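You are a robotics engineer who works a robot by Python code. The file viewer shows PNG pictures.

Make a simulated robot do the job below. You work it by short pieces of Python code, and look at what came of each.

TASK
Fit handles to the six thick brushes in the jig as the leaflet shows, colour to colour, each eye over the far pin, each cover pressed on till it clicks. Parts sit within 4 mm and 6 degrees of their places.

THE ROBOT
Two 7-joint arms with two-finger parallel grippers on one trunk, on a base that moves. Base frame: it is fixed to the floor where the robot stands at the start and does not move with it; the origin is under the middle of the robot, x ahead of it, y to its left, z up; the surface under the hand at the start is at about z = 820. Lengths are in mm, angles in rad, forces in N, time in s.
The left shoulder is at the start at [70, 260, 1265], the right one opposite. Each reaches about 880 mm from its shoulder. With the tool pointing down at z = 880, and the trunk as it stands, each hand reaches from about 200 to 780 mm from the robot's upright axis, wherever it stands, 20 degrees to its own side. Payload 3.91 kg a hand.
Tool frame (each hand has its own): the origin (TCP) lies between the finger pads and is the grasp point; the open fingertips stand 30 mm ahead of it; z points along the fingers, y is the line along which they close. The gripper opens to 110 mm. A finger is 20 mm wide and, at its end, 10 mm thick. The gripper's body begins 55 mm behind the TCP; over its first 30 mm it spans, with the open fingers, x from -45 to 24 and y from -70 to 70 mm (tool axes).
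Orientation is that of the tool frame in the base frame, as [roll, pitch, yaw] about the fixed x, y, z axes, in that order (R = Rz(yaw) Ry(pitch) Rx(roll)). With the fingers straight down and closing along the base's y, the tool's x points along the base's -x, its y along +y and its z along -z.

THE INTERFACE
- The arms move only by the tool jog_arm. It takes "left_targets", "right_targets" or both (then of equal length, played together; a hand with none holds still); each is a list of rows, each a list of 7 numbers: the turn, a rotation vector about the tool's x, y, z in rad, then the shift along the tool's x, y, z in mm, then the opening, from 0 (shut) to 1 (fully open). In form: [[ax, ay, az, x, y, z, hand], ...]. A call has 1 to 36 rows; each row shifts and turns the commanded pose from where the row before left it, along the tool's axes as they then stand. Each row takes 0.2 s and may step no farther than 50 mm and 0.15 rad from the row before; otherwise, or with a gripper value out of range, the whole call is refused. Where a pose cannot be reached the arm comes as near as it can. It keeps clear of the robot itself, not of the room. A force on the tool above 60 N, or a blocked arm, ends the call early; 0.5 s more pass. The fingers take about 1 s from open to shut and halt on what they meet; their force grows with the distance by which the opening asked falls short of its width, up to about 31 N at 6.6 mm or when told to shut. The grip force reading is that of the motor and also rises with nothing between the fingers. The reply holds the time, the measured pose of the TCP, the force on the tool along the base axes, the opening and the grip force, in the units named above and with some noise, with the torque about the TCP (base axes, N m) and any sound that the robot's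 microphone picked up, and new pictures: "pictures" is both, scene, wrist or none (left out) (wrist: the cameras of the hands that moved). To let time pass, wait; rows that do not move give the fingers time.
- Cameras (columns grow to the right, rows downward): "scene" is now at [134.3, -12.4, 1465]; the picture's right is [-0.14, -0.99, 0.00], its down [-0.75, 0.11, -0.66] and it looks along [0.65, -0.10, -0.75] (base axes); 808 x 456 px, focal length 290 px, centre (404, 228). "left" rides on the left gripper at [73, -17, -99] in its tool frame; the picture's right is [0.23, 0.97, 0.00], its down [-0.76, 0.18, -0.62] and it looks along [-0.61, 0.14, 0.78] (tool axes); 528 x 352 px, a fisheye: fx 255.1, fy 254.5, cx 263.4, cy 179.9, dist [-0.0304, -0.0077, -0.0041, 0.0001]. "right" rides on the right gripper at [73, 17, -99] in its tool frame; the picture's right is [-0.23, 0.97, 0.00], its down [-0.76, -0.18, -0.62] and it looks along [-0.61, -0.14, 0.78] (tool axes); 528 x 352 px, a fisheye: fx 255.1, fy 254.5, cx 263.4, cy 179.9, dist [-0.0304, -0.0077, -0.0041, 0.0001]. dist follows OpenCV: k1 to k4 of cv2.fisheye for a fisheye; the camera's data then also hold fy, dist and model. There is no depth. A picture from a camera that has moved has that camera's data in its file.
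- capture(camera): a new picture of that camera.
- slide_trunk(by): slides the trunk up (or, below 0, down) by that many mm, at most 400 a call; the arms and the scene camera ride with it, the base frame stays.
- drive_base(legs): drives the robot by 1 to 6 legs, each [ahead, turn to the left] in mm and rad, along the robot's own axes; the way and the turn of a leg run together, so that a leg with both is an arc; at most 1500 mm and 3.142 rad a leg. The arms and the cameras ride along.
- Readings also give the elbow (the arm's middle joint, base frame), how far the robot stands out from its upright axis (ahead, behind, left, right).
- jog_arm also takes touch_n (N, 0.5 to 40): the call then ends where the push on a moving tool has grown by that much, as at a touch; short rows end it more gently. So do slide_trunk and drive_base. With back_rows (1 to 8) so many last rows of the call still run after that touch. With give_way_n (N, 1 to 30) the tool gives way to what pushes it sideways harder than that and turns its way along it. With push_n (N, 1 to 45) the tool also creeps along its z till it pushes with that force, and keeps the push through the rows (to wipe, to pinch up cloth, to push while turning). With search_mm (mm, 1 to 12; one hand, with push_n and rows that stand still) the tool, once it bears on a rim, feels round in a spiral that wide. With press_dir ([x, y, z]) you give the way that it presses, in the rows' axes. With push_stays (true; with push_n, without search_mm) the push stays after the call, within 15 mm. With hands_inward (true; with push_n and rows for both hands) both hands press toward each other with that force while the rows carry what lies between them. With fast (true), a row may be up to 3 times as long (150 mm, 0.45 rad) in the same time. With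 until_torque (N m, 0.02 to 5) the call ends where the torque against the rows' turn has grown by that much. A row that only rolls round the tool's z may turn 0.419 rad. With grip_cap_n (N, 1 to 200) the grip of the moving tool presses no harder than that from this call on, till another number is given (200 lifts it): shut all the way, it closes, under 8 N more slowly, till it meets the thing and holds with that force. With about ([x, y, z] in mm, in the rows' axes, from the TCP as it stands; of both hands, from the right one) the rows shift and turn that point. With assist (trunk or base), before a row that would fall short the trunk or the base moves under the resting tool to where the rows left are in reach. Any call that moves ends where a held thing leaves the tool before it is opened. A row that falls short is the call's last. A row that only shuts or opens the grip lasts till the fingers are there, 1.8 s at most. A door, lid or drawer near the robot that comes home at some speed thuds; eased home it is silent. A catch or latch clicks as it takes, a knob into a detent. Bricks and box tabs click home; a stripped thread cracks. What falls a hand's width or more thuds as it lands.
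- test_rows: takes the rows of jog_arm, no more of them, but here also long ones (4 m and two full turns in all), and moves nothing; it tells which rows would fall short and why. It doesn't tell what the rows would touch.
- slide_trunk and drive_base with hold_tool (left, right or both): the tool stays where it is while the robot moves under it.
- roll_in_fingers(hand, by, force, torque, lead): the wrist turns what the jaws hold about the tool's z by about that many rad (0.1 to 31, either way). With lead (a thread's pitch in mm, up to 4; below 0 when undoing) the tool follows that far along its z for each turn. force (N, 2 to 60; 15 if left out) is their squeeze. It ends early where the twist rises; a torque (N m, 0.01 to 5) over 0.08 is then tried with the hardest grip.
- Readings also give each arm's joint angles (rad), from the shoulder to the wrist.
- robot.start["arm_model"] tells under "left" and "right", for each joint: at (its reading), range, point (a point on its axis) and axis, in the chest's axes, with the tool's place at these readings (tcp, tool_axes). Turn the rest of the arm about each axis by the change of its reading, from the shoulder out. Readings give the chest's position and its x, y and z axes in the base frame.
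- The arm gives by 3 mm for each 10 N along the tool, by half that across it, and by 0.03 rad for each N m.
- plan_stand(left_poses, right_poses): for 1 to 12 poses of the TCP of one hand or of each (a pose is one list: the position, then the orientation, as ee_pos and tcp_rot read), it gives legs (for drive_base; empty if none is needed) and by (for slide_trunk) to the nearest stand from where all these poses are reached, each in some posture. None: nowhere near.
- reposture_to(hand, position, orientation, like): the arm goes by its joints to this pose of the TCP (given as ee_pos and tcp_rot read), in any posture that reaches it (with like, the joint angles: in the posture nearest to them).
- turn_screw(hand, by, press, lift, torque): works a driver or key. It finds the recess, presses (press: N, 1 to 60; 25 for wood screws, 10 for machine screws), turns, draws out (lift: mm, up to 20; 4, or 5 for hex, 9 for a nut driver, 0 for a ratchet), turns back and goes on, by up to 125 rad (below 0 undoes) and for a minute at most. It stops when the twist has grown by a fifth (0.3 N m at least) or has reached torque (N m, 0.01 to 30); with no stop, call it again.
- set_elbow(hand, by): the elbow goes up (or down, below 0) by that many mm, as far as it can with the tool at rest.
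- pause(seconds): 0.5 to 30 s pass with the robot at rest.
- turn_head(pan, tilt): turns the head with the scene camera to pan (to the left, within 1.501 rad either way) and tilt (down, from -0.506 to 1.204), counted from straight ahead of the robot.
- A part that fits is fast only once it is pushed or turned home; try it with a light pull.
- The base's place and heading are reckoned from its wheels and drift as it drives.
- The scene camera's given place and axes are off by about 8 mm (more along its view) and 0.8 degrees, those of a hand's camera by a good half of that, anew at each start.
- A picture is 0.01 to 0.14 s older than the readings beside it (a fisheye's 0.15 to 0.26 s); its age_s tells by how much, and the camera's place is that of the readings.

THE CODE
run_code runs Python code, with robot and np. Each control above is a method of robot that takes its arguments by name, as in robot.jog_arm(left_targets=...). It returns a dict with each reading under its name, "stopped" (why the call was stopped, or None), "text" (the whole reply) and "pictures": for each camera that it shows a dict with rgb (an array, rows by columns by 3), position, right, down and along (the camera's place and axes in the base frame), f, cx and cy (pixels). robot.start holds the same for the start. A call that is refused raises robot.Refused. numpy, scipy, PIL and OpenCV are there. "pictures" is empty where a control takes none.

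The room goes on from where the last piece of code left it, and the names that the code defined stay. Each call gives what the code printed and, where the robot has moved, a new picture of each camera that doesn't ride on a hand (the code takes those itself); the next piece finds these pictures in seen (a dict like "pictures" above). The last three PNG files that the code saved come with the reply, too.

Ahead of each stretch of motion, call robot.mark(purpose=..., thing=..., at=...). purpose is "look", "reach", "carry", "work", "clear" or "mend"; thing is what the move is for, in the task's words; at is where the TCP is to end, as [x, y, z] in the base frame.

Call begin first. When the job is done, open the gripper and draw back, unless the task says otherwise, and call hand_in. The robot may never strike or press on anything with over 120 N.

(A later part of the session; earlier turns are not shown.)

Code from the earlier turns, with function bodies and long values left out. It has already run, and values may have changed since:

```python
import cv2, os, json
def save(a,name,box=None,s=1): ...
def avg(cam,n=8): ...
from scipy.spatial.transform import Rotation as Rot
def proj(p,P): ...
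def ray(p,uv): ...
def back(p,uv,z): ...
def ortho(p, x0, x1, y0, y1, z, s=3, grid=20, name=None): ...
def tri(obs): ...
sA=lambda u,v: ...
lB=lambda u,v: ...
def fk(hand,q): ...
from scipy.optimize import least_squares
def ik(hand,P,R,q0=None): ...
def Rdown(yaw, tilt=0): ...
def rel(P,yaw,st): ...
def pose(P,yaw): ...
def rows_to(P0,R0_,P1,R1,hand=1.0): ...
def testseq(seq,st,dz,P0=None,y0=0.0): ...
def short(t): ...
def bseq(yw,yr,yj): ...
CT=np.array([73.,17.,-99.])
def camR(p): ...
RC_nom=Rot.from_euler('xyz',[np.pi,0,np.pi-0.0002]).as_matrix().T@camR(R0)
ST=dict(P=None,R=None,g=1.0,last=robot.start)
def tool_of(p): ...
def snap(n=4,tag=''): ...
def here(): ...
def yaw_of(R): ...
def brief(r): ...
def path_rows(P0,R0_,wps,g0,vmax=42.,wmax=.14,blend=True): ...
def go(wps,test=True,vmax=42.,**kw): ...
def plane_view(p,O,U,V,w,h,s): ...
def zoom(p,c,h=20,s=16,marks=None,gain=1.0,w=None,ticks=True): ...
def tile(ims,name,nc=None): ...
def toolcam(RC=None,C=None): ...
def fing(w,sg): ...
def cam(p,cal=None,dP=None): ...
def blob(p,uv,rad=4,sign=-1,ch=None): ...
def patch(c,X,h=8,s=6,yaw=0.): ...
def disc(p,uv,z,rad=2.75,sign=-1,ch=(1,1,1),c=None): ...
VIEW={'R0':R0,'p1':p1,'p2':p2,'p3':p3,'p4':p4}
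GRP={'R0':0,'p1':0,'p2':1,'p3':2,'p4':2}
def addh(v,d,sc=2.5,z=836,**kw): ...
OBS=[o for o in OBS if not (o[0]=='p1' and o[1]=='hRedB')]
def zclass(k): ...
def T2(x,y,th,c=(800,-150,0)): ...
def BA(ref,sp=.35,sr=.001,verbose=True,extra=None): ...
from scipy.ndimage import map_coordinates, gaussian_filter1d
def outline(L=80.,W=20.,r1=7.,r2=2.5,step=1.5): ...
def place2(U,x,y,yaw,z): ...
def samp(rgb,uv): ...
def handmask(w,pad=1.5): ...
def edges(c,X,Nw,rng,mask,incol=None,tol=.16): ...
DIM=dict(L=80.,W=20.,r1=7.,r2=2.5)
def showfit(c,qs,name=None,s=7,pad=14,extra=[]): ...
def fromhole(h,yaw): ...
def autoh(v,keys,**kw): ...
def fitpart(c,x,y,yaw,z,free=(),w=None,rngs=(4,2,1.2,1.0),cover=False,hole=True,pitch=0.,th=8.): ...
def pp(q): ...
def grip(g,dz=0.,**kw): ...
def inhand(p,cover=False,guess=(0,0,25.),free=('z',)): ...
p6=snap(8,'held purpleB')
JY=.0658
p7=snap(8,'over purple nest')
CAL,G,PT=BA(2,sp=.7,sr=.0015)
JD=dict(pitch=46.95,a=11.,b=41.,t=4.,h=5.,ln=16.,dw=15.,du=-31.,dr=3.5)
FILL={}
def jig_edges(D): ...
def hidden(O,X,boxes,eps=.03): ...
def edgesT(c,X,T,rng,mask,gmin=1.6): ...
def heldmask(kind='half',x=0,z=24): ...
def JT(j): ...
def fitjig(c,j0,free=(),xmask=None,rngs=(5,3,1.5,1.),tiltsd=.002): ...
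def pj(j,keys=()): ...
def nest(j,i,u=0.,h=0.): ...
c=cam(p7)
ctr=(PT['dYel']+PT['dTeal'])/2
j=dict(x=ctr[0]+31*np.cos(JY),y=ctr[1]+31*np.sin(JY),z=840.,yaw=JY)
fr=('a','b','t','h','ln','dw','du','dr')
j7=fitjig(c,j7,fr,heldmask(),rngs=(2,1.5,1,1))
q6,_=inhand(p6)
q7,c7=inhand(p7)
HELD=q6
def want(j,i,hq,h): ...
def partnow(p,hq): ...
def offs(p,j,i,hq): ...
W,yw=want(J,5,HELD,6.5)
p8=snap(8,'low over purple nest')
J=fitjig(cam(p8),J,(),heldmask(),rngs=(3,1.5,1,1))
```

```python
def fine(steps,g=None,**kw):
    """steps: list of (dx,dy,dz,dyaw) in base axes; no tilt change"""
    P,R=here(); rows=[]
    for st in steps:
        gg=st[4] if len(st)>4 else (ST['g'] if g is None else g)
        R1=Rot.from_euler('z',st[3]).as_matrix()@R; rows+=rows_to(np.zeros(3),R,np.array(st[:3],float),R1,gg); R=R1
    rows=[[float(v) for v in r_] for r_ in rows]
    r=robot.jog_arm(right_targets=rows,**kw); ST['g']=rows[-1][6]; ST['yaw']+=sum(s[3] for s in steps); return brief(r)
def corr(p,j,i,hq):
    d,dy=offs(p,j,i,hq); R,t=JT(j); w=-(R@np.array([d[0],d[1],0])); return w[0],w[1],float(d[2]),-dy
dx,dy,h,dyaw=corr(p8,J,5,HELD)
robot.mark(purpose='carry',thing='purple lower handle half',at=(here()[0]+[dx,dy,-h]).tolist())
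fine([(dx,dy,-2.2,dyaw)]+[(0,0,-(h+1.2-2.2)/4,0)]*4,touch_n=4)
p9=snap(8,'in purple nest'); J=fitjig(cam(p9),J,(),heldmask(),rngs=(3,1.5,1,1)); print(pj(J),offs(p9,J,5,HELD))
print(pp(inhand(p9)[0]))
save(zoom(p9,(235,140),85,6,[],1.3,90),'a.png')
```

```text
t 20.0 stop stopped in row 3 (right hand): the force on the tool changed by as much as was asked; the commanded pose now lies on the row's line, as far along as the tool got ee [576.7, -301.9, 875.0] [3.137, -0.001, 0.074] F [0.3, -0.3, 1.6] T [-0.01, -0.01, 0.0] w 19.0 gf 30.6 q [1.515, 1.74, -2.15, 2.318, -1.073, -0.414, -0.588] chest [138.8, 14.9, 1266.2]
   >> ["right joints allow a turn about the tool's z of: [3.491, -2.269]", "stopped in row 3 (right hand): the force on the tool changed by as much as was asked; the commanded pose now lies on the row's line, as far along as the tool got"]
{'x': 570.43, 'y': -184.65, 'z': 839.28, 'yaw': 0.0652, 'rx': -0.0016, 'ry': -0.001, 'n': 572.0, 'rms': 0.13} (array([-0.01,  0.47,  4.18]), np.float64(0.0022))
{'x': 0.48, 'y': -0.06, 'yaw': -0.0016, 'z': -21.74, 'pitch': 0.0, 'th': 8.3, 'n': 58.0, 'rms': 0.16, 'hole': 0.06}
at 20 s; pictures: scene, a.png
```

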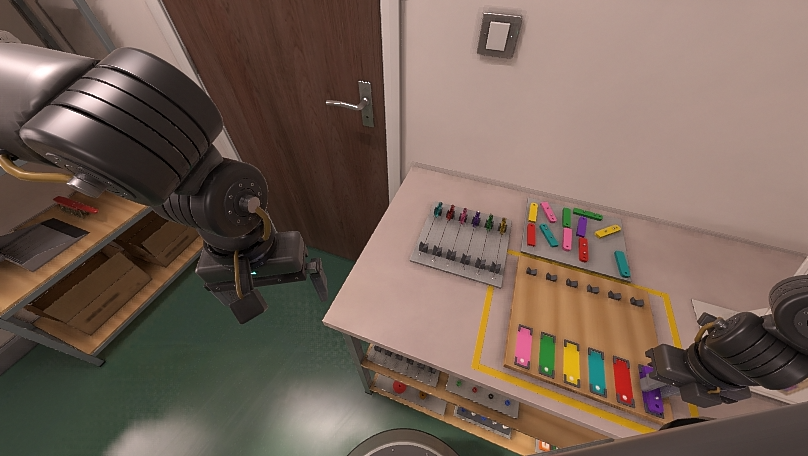

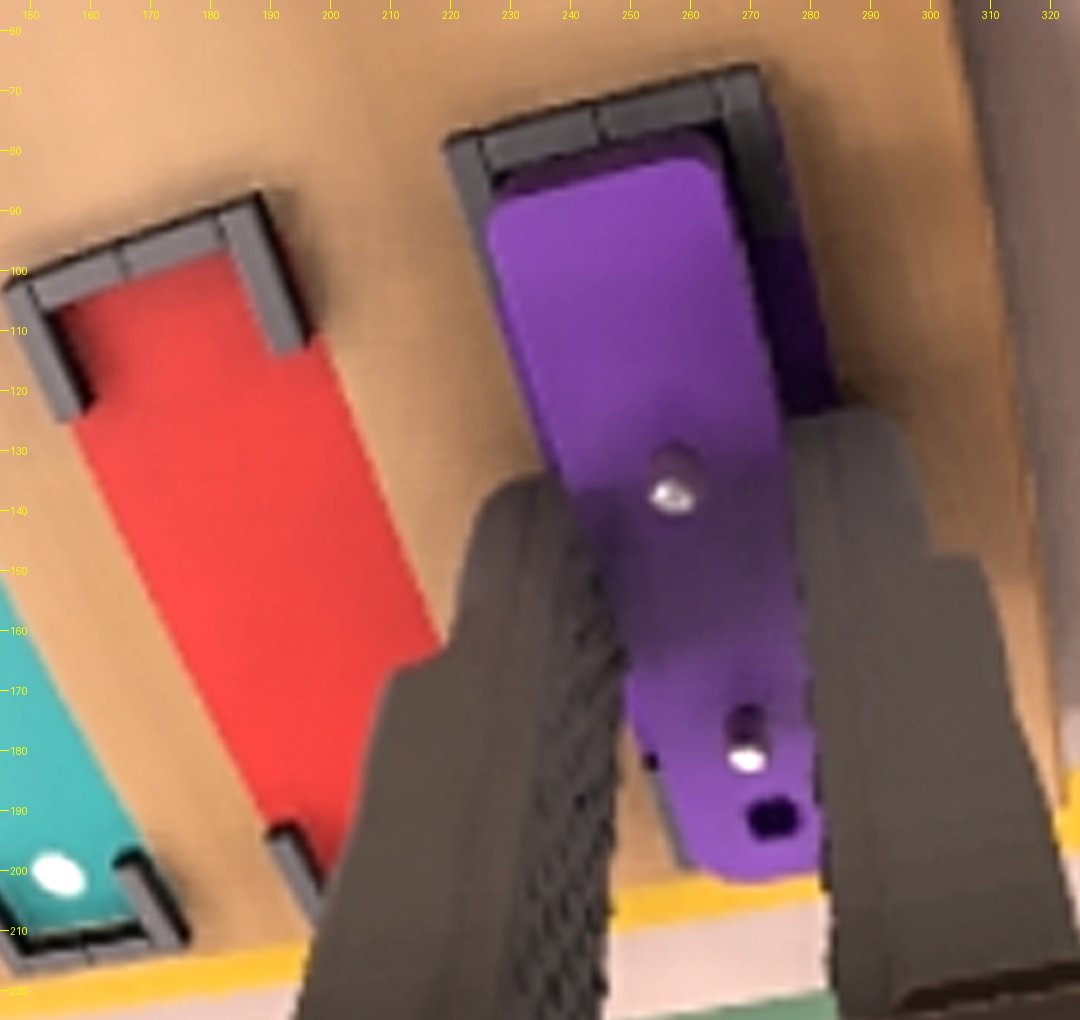

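```python
def nestlines(j,i):
    R,t=JT(j); v=(2.5-i)*j['pitch'];a,b,tt,h,ln=[j[k] for k in ('a','b','t','h','ln')]; out=[]
    for e in (-1,1):
        L=np.array([[e*(b+tt-ln),-a-tt],[e*(b+tt),-a-tt],[e*(b+tt),a+tt],[e*(b+tt-ln),a+tt],[e*(b+tt-ln),a],[e*b,a],[e*b,-a],[e*(b+tt-ln),-a],[e*(b+tt-ln),-a-tt]])
        out.append(np.c_[L[:,0],L[:,1]+v,np.full(9,h)]@R.T+t)
    return out
def heldlines(hq,zs=(0,8.2)):
    tc=toolcam(Rot.from_rotvec(CAL['dr']).as_matrix()@RC_nom,CT+CAL['dt']); U,_=outline(**DIM); U=np.r_[U,U[:1]]
    return [proj(tc,place2(U,hq['x'],hq['y'],hq['yaw'],hq['z']-t)*[1,-1,-1]) for t in zs]
c=cam(p9); mk=[proj(c,l) for l in nestlines(J,5)]+heldlines(HELD)
tile([zoom(p9,(247,88),28,12,mk,2.0,32),zoom(p9,(247,88),28,12,[],2.0,32),zoom(p9,(265,185),24,12,mk,1.5,32),zoom(p9,(265,185),24,12,[],1.5,32)],'a.png',2)
```

```text
at 20 s; pictures: a.png
```

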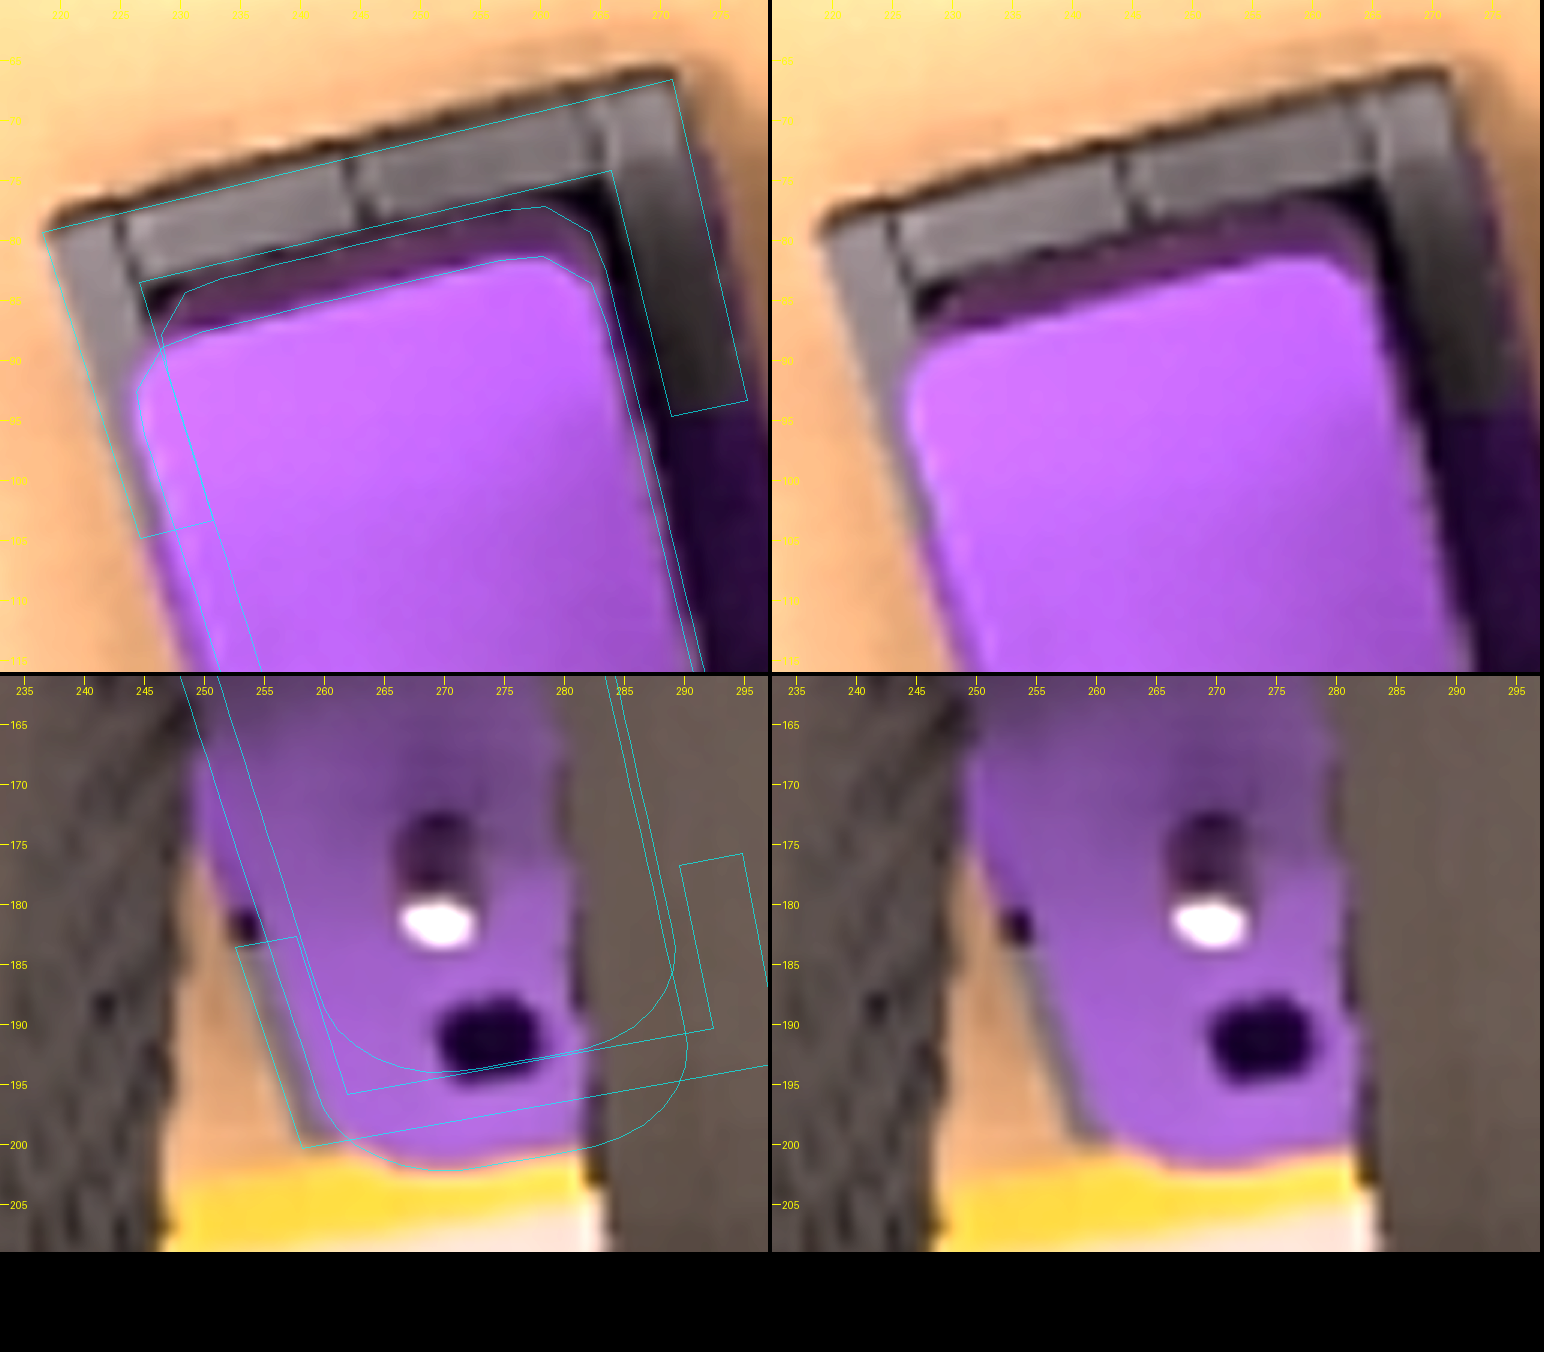

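```python
dx,dy,h,dyaw=corr(p9,J,5,HELD)
fine([(dx,dy,0.2,0)]+[(0,0,-(h+1.6)/4,0)]*4,touch_n=4)
p10=snap(8,'in purple nest'); J=fitjig(cam(p10),J,(),heldmask(),rngs=(3,1.5,1,1)); print(pj(J),offs(p10,J,5,HELD))
c=cam(p10); mk=[proj(c,l) for l in nestlines(J,5)]+heldlines(HELD)
tile([zoom(p10,(247,88),28,12,mk,2.0,32),zoom(p10,(247,88),28,12,[],2.0,32)],'a.png',2)
```

```text
t 21.4 stop stopped in row 4 (right hand): the force on the tool changed by as much as was asked; the commanded pose now lies on the row's line, as far along as the tool got ee [577.0, -301.8, 875.0] [3.137, -0.003, 0.072] F [0.2, -0.8, 1.2] T [0.01, -0.01, 0.01] w 19.0 gf 30.7 q [1.511, 1.738, -2.149, 2.318, -1.072, -0.414, -0.588] chest [138.7, 14.9, 1266.2]
   >> ["right joints allow a turn about the tool's z of: [3.491, -2.269]", "stopped in row 4 (right hand): the force on the tool changed by as much as was asked; the commanded pose now lies on the row's line, as far along as the tool got"]
{'x': 570.38, 'y': -184.56, 'z': 839.14, 'yaw': 0.0649, 'rx': -0.0013, 'ry': -0.0015, 'n': 574.0, 'rms': 0.14} (array([0.47, 0.37, 4.3 ]), np.float64(0.0023))
at 21 s; pictures: scene, a.png
```

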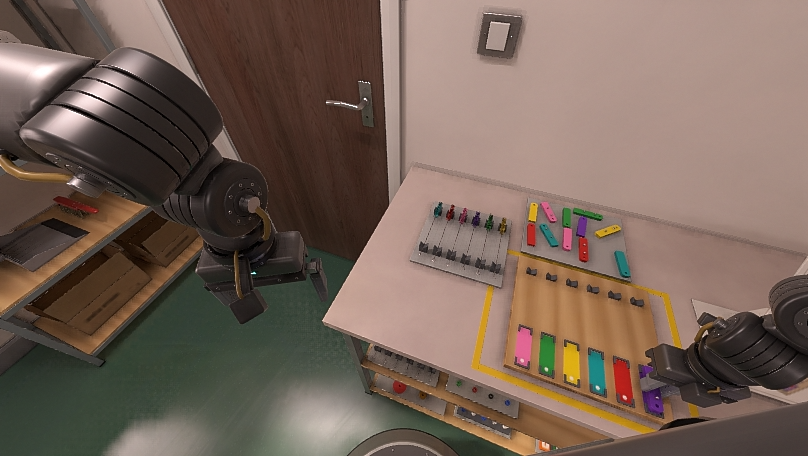

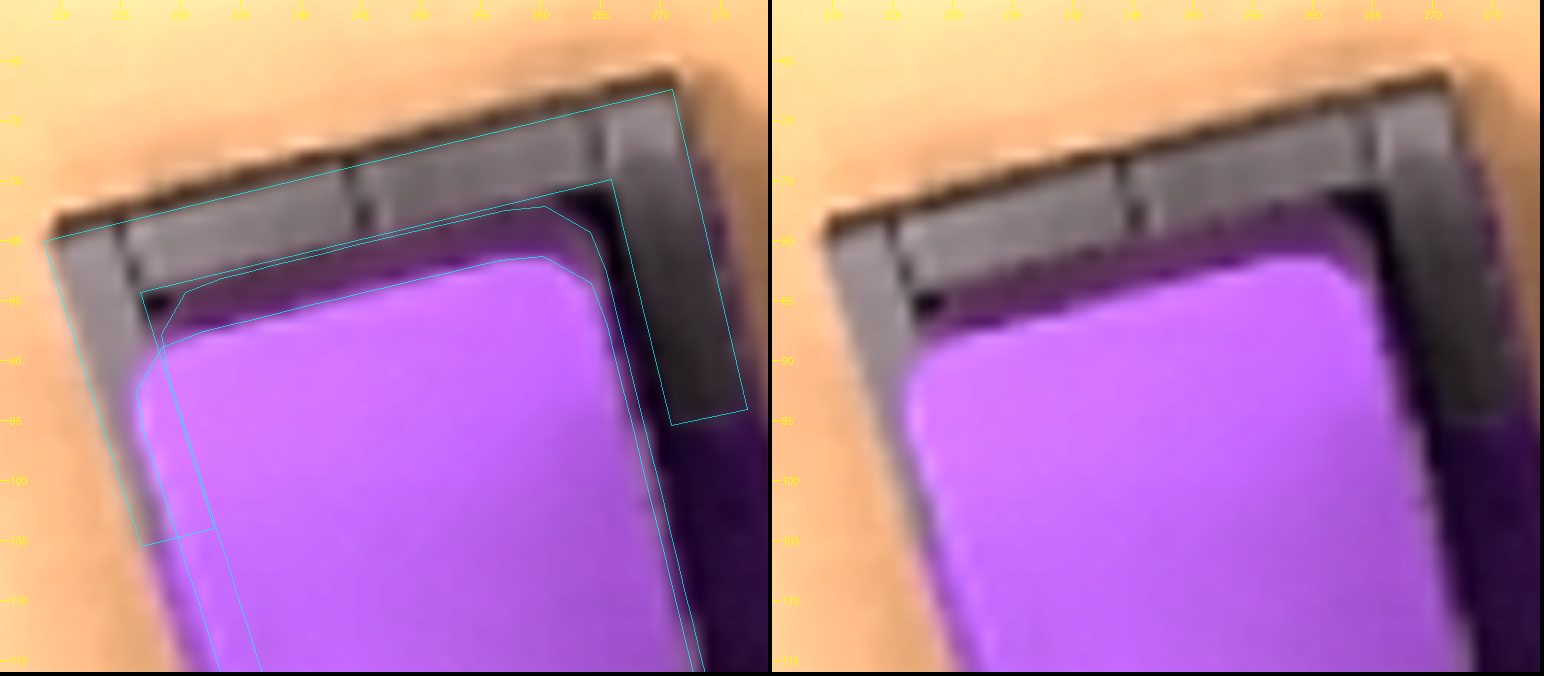

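```python
robot.mark(purpose='work',thing='purple lower handle half',at=(here()[0]+[-.4,-.4,-4]).tolist())
r=brief(robot.jog_arm(right_targets=[[0,0,0,0,0,0,0]]*3,push_n=7,search_mm=2))
p11=snap(8,'in purple nest'); J=fitjig(cam(p11),J,(),heldmask(),rngs=(4,2,1,1)); print(pj(J),offs(p11,J,5,HELD))
c=cam(p11); mk=[proj(c,l) for l in nestlines(J,5)]+heldlines(HELD)
tile([zoom(p11,(255,140),80,6,mk,1.6,55),zoom(p11,(255,140),80,6,[],1.6,55)],'a.png',2)
```

```text
t 29.8 stop stopped in row 3 (right hand): it sank and bears again, or is held from two sides; the commanded pose is now the measured one ee [577.1, -303.7, 870.9] [-3.133, 0.002, 0.069] F [0.2, 1.8, 2.0] T [0.05, -0.04, 0.04] w 19.0 gf 31.0 q [1.478, 1.745, -2.136, 2.297, -1.031, -0.396, -0.623] chest [138.6, 14.9, 1266.2]
   >> ["right joints allow a turn about the tool's z of: [3.491, -2.269]", 'the right tool went since the first touch: [0.7, -2.0, -3.7]', 'stopped in row 3 (right hand): it sank and bears again, or is held from two sides; the commanded pose is now the measured one']
{'x': 569.68, 'y': -185.71, 'z': 839.0, 'yaw': 0.0675, 'rx': 0.0009, 'ry': -0.0001, 'n': 583.0, 'rms': 0.13} (array([ 0.26, -0.55,  0.29]), np.float64(-0.0026))
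at 30 s; pictures: scene, a.png
```

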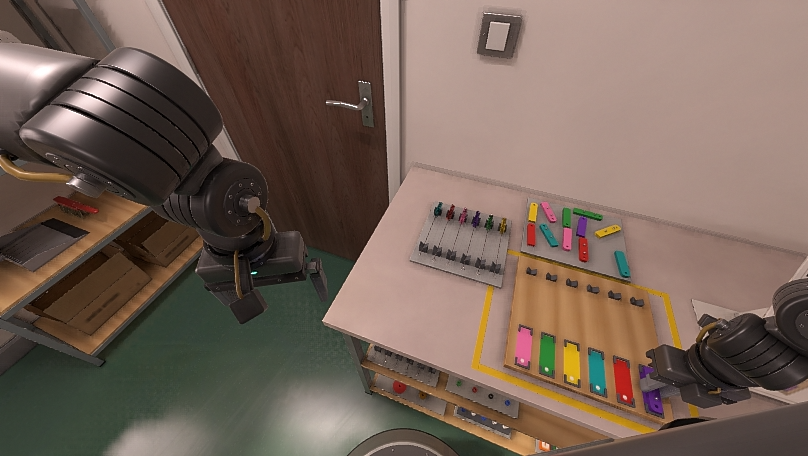

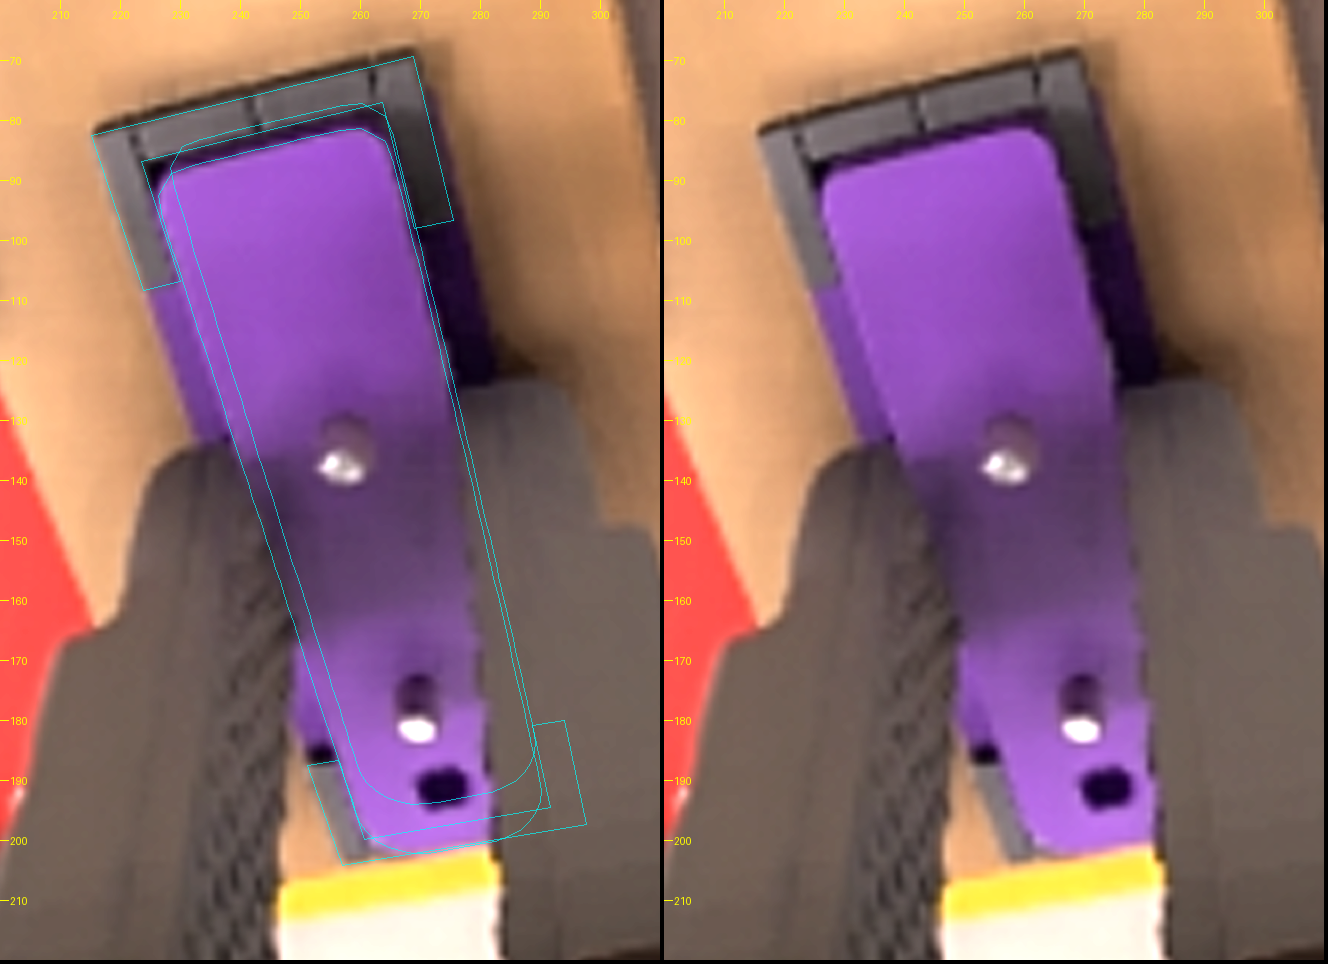

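```python
def go(wps,test=True,vmax=42.,pre=(),still=1,**kw):
    P,R=here(); pre=[list(map(float,r_)) for r_ in pre]; g0=pre[-1][6] if pre else ST['g']
    rows=pre+path_rows(P,R,wps,g0,vmax=vmax)+[[0.,0,0,0,0,0,float(wps[-1][2])]]*still
    if test:
        t=robot.test_rows(right_targets=rows)['text']
        if 'every' not in t: print('NOT MOVED',len(rows),t); return None
    r=robot.jog_arm(right_targets=rows,**kw); ST['g']=wps[-1][2]; ST['yaw']=wps[-1][1]
    brief(r); P,R=here(); print('   cam-derived',P.round(1),round(yaw_of(R),4),'zaxis',R[:,2].round(4),'rows',len(rows)); return r
PARTS={'redB':(891.5,-174.8,.064),'tealB':(906.5,-83.0,-2.575),'pinkB':(1000.6,-72.7,.472),'pinkC':(911.6,-132,.037),'tealC':(884,-269.4,.178),'purpleC':(979.4,-167.8,3.083)}
FILL[5]=8.2
robot.mark(purpose='clear',thing='purple lower handle half',at=(here()[0]+[0,0,35]).tolist())
grip(.29)
robot.mark(purpose='reach',thing='red lower handle half',at=[891.5,-174.8,880])
P,R=here(); x,y,yw=PARTS['redB']
r=go([(P+[0,0,25],ST['yaw'],.29),(P+[40,10,42],ST['yaw'],.29),([x-25,y-8,905],np.pi+yw,.29),([x,y,892],np.pi+yw,.29),([x,y,880],np.pi+yw,.29)])
p12=snap(6,'hover redB'); c=cam(p12)
q=fitpart(c,x,y,yw,837,free=('z',),th=8.3); print(pp(q))
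save(p12['rgb'],'a.png',None,2.5); showfit(c,[q],'b.png',6);
```

```text
t 30.6 stop None ee [577.1, -304.0, 871.3] [-3.135, 0.002, 0.069] F [0.0, 0.3, 0.0] T [0.0, -0.01, 0.03] w 31.7 gf 0.1 q [1.478, 1.744, -2.138, 2.295, -1.03, -0.398, -0.625] chest [138.6, 15.1, 1266.2]
   >> ["right joints allow a turn about the tool's z of: [3.491, -2.269]"]
t 33.4 stop None ee [890.6, -174.1, 880.4] [-3.141, 0.005, 0.068] F [-0.6, 0.6, -0.7] T [0.03, -0.04, 0.0] w 31.7 gf 0.1 q [1.487, 0.967, -1.95, 1.108, -1.15, 0.154, -0.874] chest [137.6, 14.7, 1269.3]
   >> ["right joints allow a turn about the tool's z of: [4.014, -2.269]"]
   cam-derived [ 891.6 -173.2  880.7] -3.0748 zaxis [-4.3e-03  3.0e-04 -1.0e+00] rows 12
{'x': 888.89, 'y': -172.85, 'yaw': 0.0683, 'z': 834.19, 'pitch': 0.0, 'th': 8.3, 'n': 121.0, 'rms': 0.2, 'hole': 0.06}
at 33 s; pictures: scene, a.png, b.png
```

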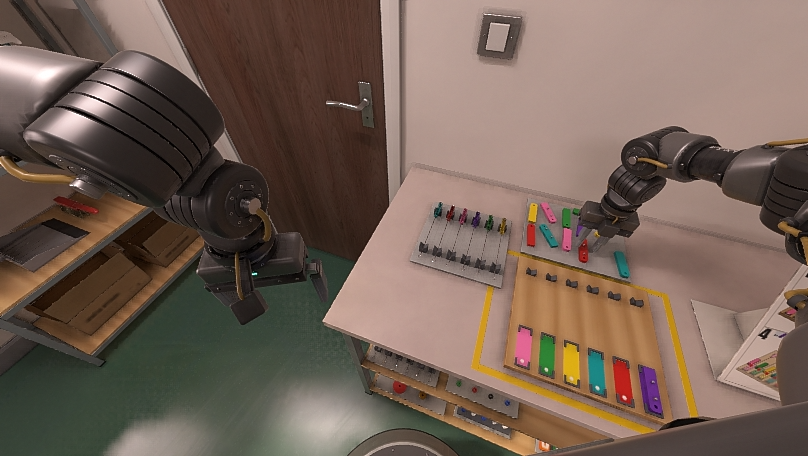

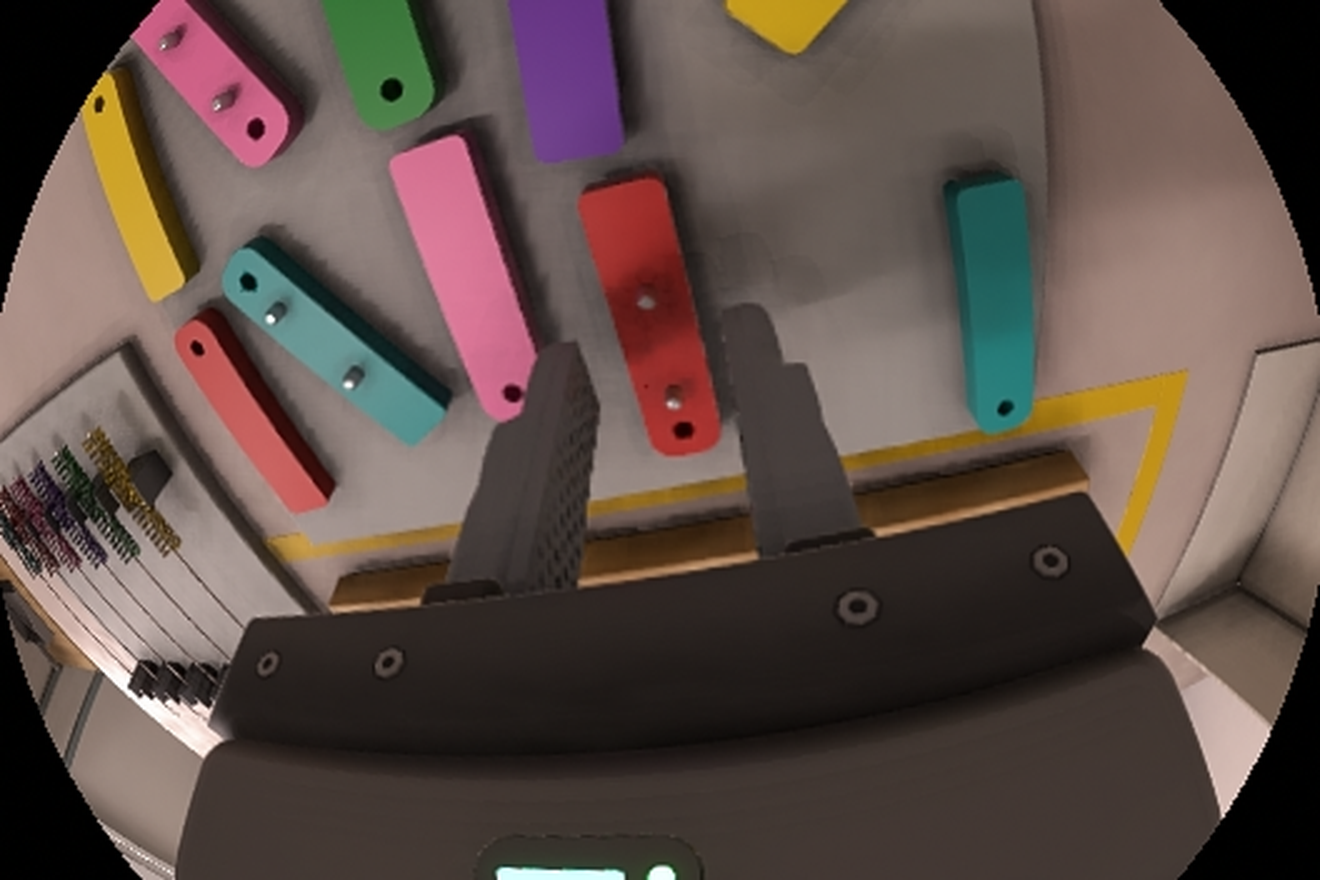

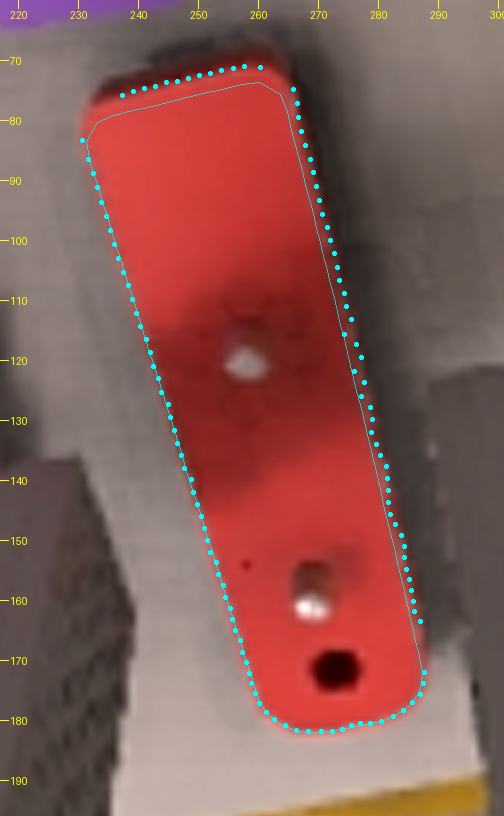

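```python
def edges_in(c,X,Nw,rng,mask):
    uv=proj(c,X); n=proj(c,X+Nw*.1)-uv; tn=proj(c,X+np.cross([0,0,1],Nw)*.1)-uv
    tn/=np.linalg.norm(tn,axis=1,keepdims=True); nn=np.c_[tn[:,1],-tn[:,0]]; nn*=np.sign((nn*n).sum(1))[:,None]
    t=np.arange(-rng-1.6,rng+1.61,.2); S=uv[:,None]+nn[:,None]*t[None,:,None]
    I=sum(samp(c['rgb'],S+tn[:,None]*o) for o in (-1.2,-.6,0,.6,1.2))/5
    g=np.linalg.norm(gaussian_filter1d(I,1.5,axis=1,order=1),axis=2); out=np.full(len(X),np.nan)
    for i in range(len(X)):
        pk=[j for j in range(7,len(t)-7) if g[i,j]>=g[i,j-1] and g[i,j]>g[i,j+1] and g[i,j]>1.8]
        if not pk: continue
        gm=max(g[i,j] for j in pk); j=[j for j in pk if g[i,j]>.4*gm][0]; u=np.round(S[i,j]).astype(int)
        if not(0<=u[0]<528 and 0<=u[1]<352) or mask[u[1],u[0]]: continue
        out[i]=t[j]+.1*(g[i,j-1]-g[i,j+1])/(g[i,j-1]-2*g[i,j]+g[i,j+1])
    return ~np.isnan(out),uv+nn*np.nan_to_num(out)[:,None],nn
def fitpart(c,x,y,yaw,z,free=(),w=None,rngs=(6,4,2,1.2),cover=False,hole=True,pitch=0.,th=8.2,xmask=None):
    par=dict(x=x,y=y,yaw=yaw,z=z,pitch=pitch,th=th,**DIM); w=c['w'] if w is None else w; mask=handmask(w,1.2); m4=handmask(w,3.5)
    if xmask is not None: mask=mask|xmask; m4=m4|xmask
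    U,N=outline(**DIM)
    def model(q):
        return place2(U,q['x'],q['y'],q['yaw'],q['z']+q['pitch']*U[:,0]),place2(N,0,0,q['yaw'],0),place2([[-31,0]],q['x'],q['y'],q['yaw'],q['z']-31*q['pitch'])[0]
    hu=None
    for it,rng in enumerate(rngs):
        names=['x','y','yaw']+(list(free) if it>0 else [])
        X,Nw,H=model(par); vis=((c['position']-X)*Nw).sum(1)>0
        if hole:
            hp=proj(c,H); hu=None
            if 6<hp[1]<346 and not m4[int(hp[1]),int(hp[0])]:
                hu,rr=disc(c,hp,H[2],c=c)
                if not abs(rr-2.8)<.4: hu=None
        ok,E,nn=edges_in(c,X,Nw,rng,mask)
        wid=np.abs(((proj(c,X)-proj(c,X-[0,0,th]))*nn).sum(1)); thin=vis&(wid<2.3)
        wt=np.where(thin,.35,1.)*np.where(np.abs(N[:,0])>.99,1.5,1.); sh=np.where(thin,wid*.5,0)
        def f(v):
            q=dict(par);q.update(zip(names,v)); X,_,H=model(q); r=((((proj(c,X)-E)*nn).sum(1)+sh)*wt)[ok]
            if hu is not None: r=np.r_[r,np.tile(proj(c,H)-hu,12)]
            return r
        s=least_squares(f,[par[n_] for n_ in names],loss='cauchy',f_scale=max(.3,rng/4),x_scale='jac'); par.update(zip(names,s.x))
    par.update(n=int(ok.sum()),rms=float(np.median(np.abs(s.fun))*1.48),E=E[ok],X=model(par)[0],hole=float(np.linalg.norm(s.fun[-2:])) if hu is not None else -1); return par
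for p in (p6,p7,p8,p9,p11): print(pp(inhand(p,guess=(0,0,23.5))[0]))
c=cam(p12); qs=[]
for k in ('redB','tealC','pinkC','tealB'):
    q=fitpart(c,*PARTS[k],837,free=('z',)); print(k,pp(q)); qs.append(q)
showfit(c,qs,'a.png',4);
```

```text
{'x': -0.83, 'y': -0.11, 'yaw': -0.0043, 'z': -23.36, 'pitch': 0.0, 'th': 8.3, 'n': 60.0, 'rms': 0.18, 'hole': 0.06}
{'x': -0.74, 'y': 0.18, 'yaw': -0.002, 'z': -23.14, 'pitch': 0.0, 'th': 8.3, 'n': 68.0, 'rms': 0.26, 'hole': 0.01}
{'x': -0.65, 'y': 0.2, 'yaw': -0.0008, 'z': -23.07, 'pitch': 0.0, 'th': 8.3, 'n': 63.0, 'rms': 0.09, 'hole': 0.03}
{'x': -0.65, 'y': 0.17, 'yaw': -0.0012, 'z': -23.03, 'pitch': 0.0, 'th': 8.3, 'n': 63.0, 'rms': 0.12, 'hole': 0.02}
{'x': -0.69, 'y': 0.14, 'yaw': -0.0012, 'z': -23.08, 'pitch': 0.0, 'th': 8.3, 'n': 66.0, 'rms': 0.16, 'hole': 0.1}
redB {'x': 891.55, 'y': -173.25, 'yaw': 0.0659, 'z': 837.45, 'pitch': 0.0, 'th': 8.2, 'n': 123.0, 'rms': 0.2, 'hole': 0.3}
tealC {'x': 884.2, 'y': -267.79, 'yaw': 0.1744, 'z': 838.01, 'pitch': 0.0, 'th': 8.2, 'n': 123.0, 'rms': 0.13, 'hole': 0.09}
pinkC {'x': 911.9, 'y': -130.93, 'yaw': 0.037, 'z': 839.32, 'pitch': 0.0, 'th': 8.2, 'n': 95.0, 'rms': 0.15, 'hole': -1.0}
tealB {'x': 906.61, 'y': -81.17, 'yaw': -2.5757, 'z': 837.77, 'pitch': 0.0, 'th': 8.2, 'n': 123.0, 'rms': 0.13, 'hole': 0.16}
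at 33 s; pictures: a.png
```

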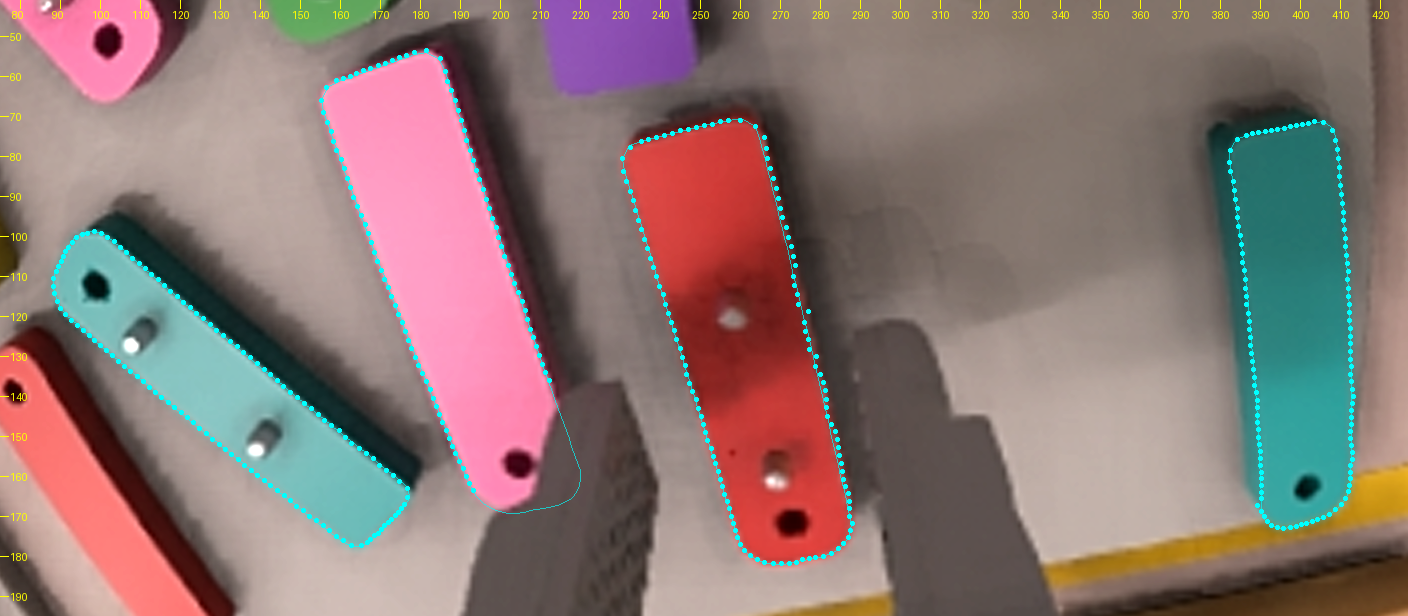

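```python
def descend_grasp(q,thing,depth=23.3,u=0.):
    P,R=here(); W=np.array([q['x']+u*np.cos(q['yaw']),q['y']+u*np.sin(q['yaw']),q['z']+depth])
    dyaw=(q['yaw']+np.pi-yaw_of(R)+np.pi)%(2*np.pi)-np.pi; d=W-P
    robot.mark(purpose='reach',thing=thing,at=W.tolist())
    g=ST['g']
    fine([(d[0]*.8,d[1]*.8,d[2]*.5,dyaw,g),(d[0]*.2,d[1]*.2,d[2]*.38,0,g),(0,0,d[2]*.12,0,g),(0,0,0,0,0.)])
    p=snap(4,'held '+thing); hq,c=inhand(p,guess=(-u,0,depth)); print('in hand',pp(hq)); return p,hq,c
JW=dict(x=569.7,y=-184.4,z=839.5,yaw=.0664,rx=0,ry=0,pitch=47.)
def measure(i,hq,tag='',rngs=(5,3,1.5,1,1),held=True):
    global J
    p=snap(6,tag); J=fitjig(cam(p),J,(),heldmask(x=hq['x'],z=-hq['z']) if held else None,rngs=rngs); print(pj(J),'offset',offs(p,J,i,hq)); return p
def overlay(p,i,hq,name='a.png'):
    c=cam(p); mk=[proj(c,l) for l in nestlines(J,i)]+heldlines(hq)
    tile([zoom(p,(255,140),80,5,mk,1.5,60),zoom(p,(255,140),80,5,[],1.5,60)],name,2)
p,hq,c=descend_grasp(qs[0],'red lower handle half')
HELD=dict(hq,y=0.,yaw=0.)
assert 17<ST['last']['right_grip_width']<21 and abs(hq['z']+23.3)<1.5
W,yw=want(JW,4,HELD,8.); P,R=here()
robot.mark(purpose='carry',thing='red lower handle half',at=W.tolist())
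r=go([(P+[0,0,25],ST['yaw'],0),(P+[-30,-8,42],ST['yaw'],0),(W+[30,5,24],yw,0),(W+[0,0,14],yw,0),(W,yw,0)])
p=measure(4,HELD,'over red nest'); overlay(p,4,HELD)
```

```text
t 35.0 stop None ee [889.8, -175.2, 859.6] [-3.141, 0.005, 0.068] F [-0.5, 0.1, -0.5] T [-0.03, -0.02, 0.0] w 18.6 gf 30.9 q [1.44, 0.949, -1.948, 1.075, -1.108, 0.159, -0.88] chest [137.6, 14.4, 1269.3]
   >> ["right joints allow a turn about the tool's z of: [4.189, -2.269]"]
in hand {'x': 0.72, 'y': 0.26, 'yaw': 0.0009, 'z': -22.93, 'pitch': 0.0, 'th': 8.3, 'n': 64.0, 'rms': 0.19, 'hole': 0.15}
t 37.6 stop None ee [571.3, -255.5, 877.6] [3.14, -0.002, 0.059] F [-0.4, 0.0, -0.5] T [0.02, 0.04, -0.02] w 18.6 gf 31.3 q [1.272, 1.571, -1.941, 2.393, -1.079, -0.473, -0.346] chest [137.2, 14.2, 1269.4]
   >> ["right joints allow a turn about the tool's z of: [3.316, -2.618]"]
   cam-derived [ 573.3 -255.6  876.8] -3.0821 zaxis [ 6.e-04 -9.e-04 -1.e+00] rows 11
{'x': 569.37, 'y': -186.49, 'z': 839.52, 'yaw': 0.07, 'rx': 0.0013, 'ry': -0.0012, 'n': 488.0, 'rms': 0.14} offset (array([-0.2 ,  1.3 ,  6.29]), np.float64(-0.0106))
at 38 s; pictures: scene, a.png
```

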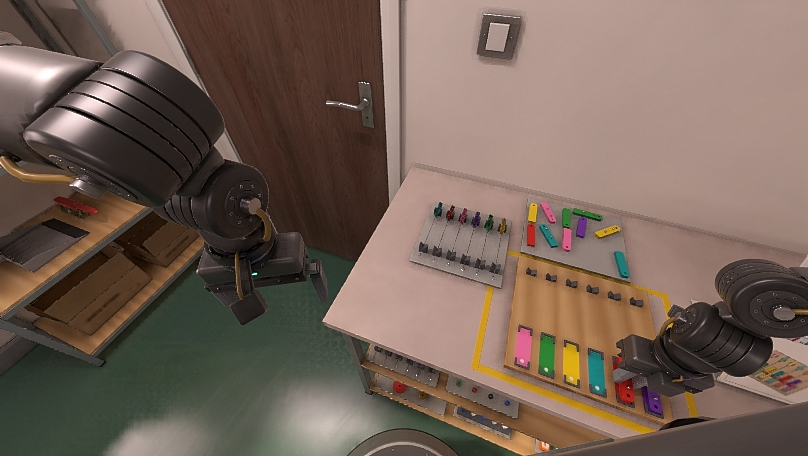

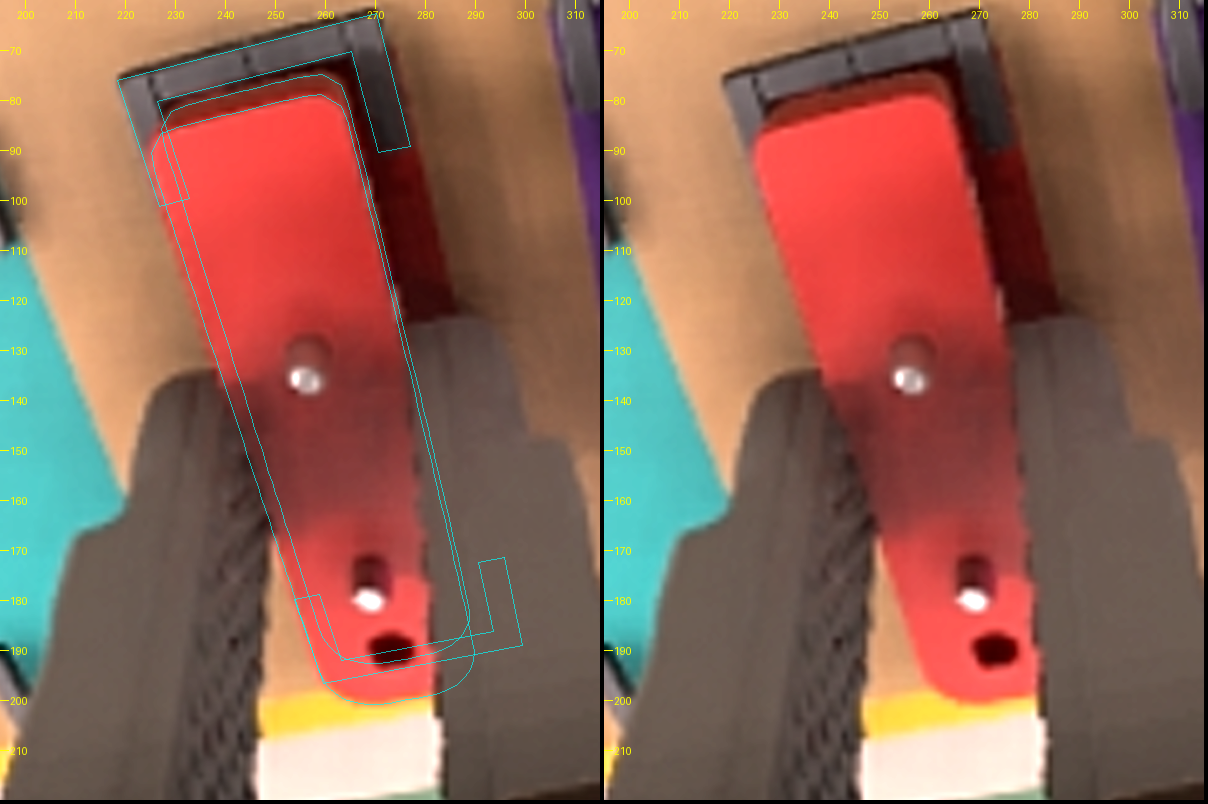

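```python
dx,dy,h,dyaw=corr(p,J,4,HELD)
fine([(dx,dy,-(h-5.3),dyaw),(0,0,0,0)])
p=measure(4,HELD,'over red nest',rngs=(3,1.5,1,1))
```

```text
t 38.2 stop None ee [571.6, -255.4, 876.2] [-3.142, 0.0, 0.077] F [0.1, -1.0, 0.4] T [-0.02, 0.03, 0.0] w 18.6 gf 30.8 q [1.269, 1.571, -1.943, 2.389, -1.073, -0.475, -0.367] chest [137.4, 14.3, 1269.3]
   >> ["right joints allow a turn about the tool's z of: [3.316, -2.618]"]
{'x': 569.18, 'y': -185.76, 'z': 840.25, 'yaw': 0.0724, 'rx': -0.0011, 'ry': -0.0019, 'n': 486.0, 'rms': 0.15} offset (array([-0.47,  1.26,  5.97]), np.float64(0.0049))
at 38 s; pictures: scene
```

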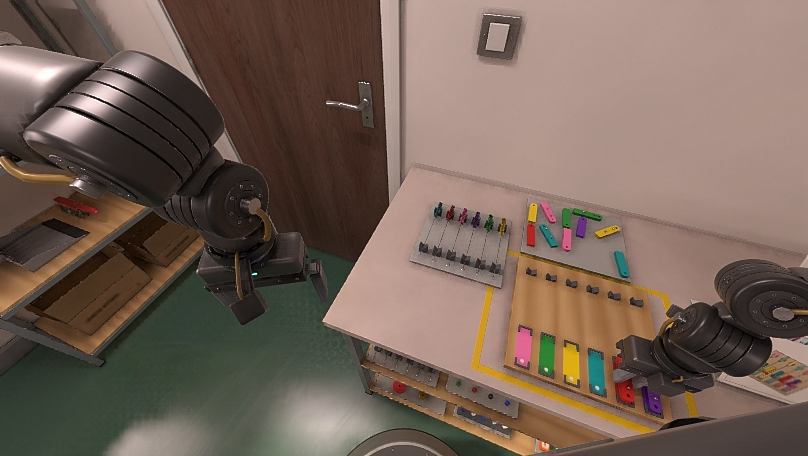

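```python
dx,dy,h,dyaw=corr(p,J,4,HELD)
fine([(dx,dy,-.6,dyaw*.5)]+[(0,0,-(h+1.6-.6)/4,0)]*4,touch_n=4)
p=measure(4,HELD,'in red nest',rngs=(4,2,1,1))
```

```text
t 39.6 stop stopped in row 4 (right hand): the force on the tool changed by as much as was asked; the commanded pose now lies on the row's line, as far along as the tool got ee [572.7, -256.1, 874.6] [-3.142, -0.002, 0.077] F [0.1, -0.8, 0.2] T [0.01, 0.01, -0.01] w 18.6 gf 31.1 q [1.262, 1.571, -1.944, 2.379, -1.061, -0.476, -0.38] chest [137.5, 14.4, 1269.3]
   >> ["right joints allow a turn about the tool's z of: [3.316, -2.618]", "stopped in row 4 (right hand): the force on the tool changed by as much as was asked; the commanded pose now lies on the row's line, as far along as the tool got"]
{'x': 568.13, 'y': -185.75, 'z': 840.21, 'yaw': 0.0683, 'rx': -0.0009, 'ry': -0.0012, 'n': 501.0, 'rms': 0.15} offset (array([0.92, 0.23, 3.36]), np.float64(0.0083))
at 40 s; pictures: scene
```

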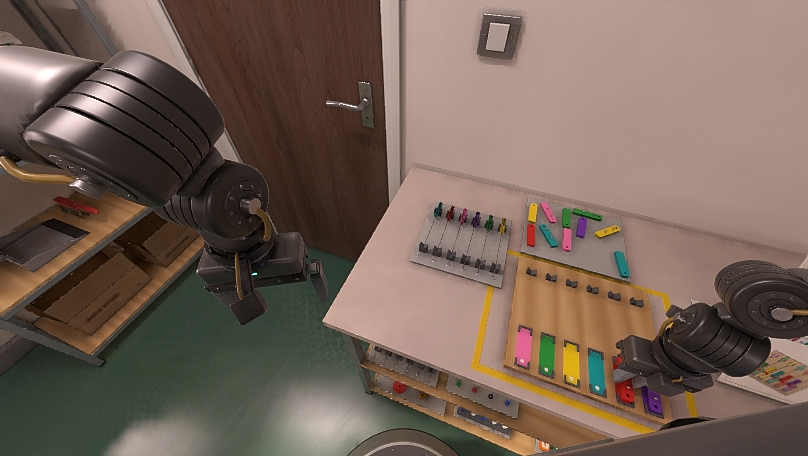

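```python
dx,dy,h,dyaw=corr(p,J,4,HELD); print(pp(inhand(p,guess=(HELD['x'],0,-HELD['z']))[0]))
k=(np.hypot(dx,dy)+.8)/np.hypot(dx,dy)
robot.mark(purpose='work',thing='red lower handle half',at=(here()[0]+[dx,dy,-h]).tolist())
fine([(dx*k/3,dy*k/3,0,dyaw/3)]*3+[(0,0,0,0)]*3,push_n=5)
p=measure(4,HELD,'in red nest',rngs=(4,2,1,1)); overlay(p,4,HELD)
```

```text
{'x': 0.72, 'y': 0.33, 'yaw': 0.001, 'z': -22.98, 'pitch': 0.0, 'th': 8.3, 'n': 63.0, 'rms': 0.15, 'hole': 0.07}
t 41.1 stop None ee [570.8, -256.6, 870.2] [3.14, 0.002, 0.066] F [2.7, 0.5, 4.9] T [-0.02, 0.09, 0.01] w 18.6 gf 31.1 q [1.25, 1.566, -1.951, 2.374, -1.042, -0.483, -0.382] chest [137.6, 14.7, 1269.5]
   >> ["right joints allow a turn about the tool's z of: [3.316, -2.618]"]
{'x': 569.84, 'y': -185.08, 'z': 839.73, 'yaw': 0.068, 'rx': 0.0012, 'ry': -0.0007, 'n': 506.0, 'rms': 0.15} offset (array([-0.97,  0.39, -0.03]), np.float64(-0.0008))
at 41 s; pictures: scene, a.png
```

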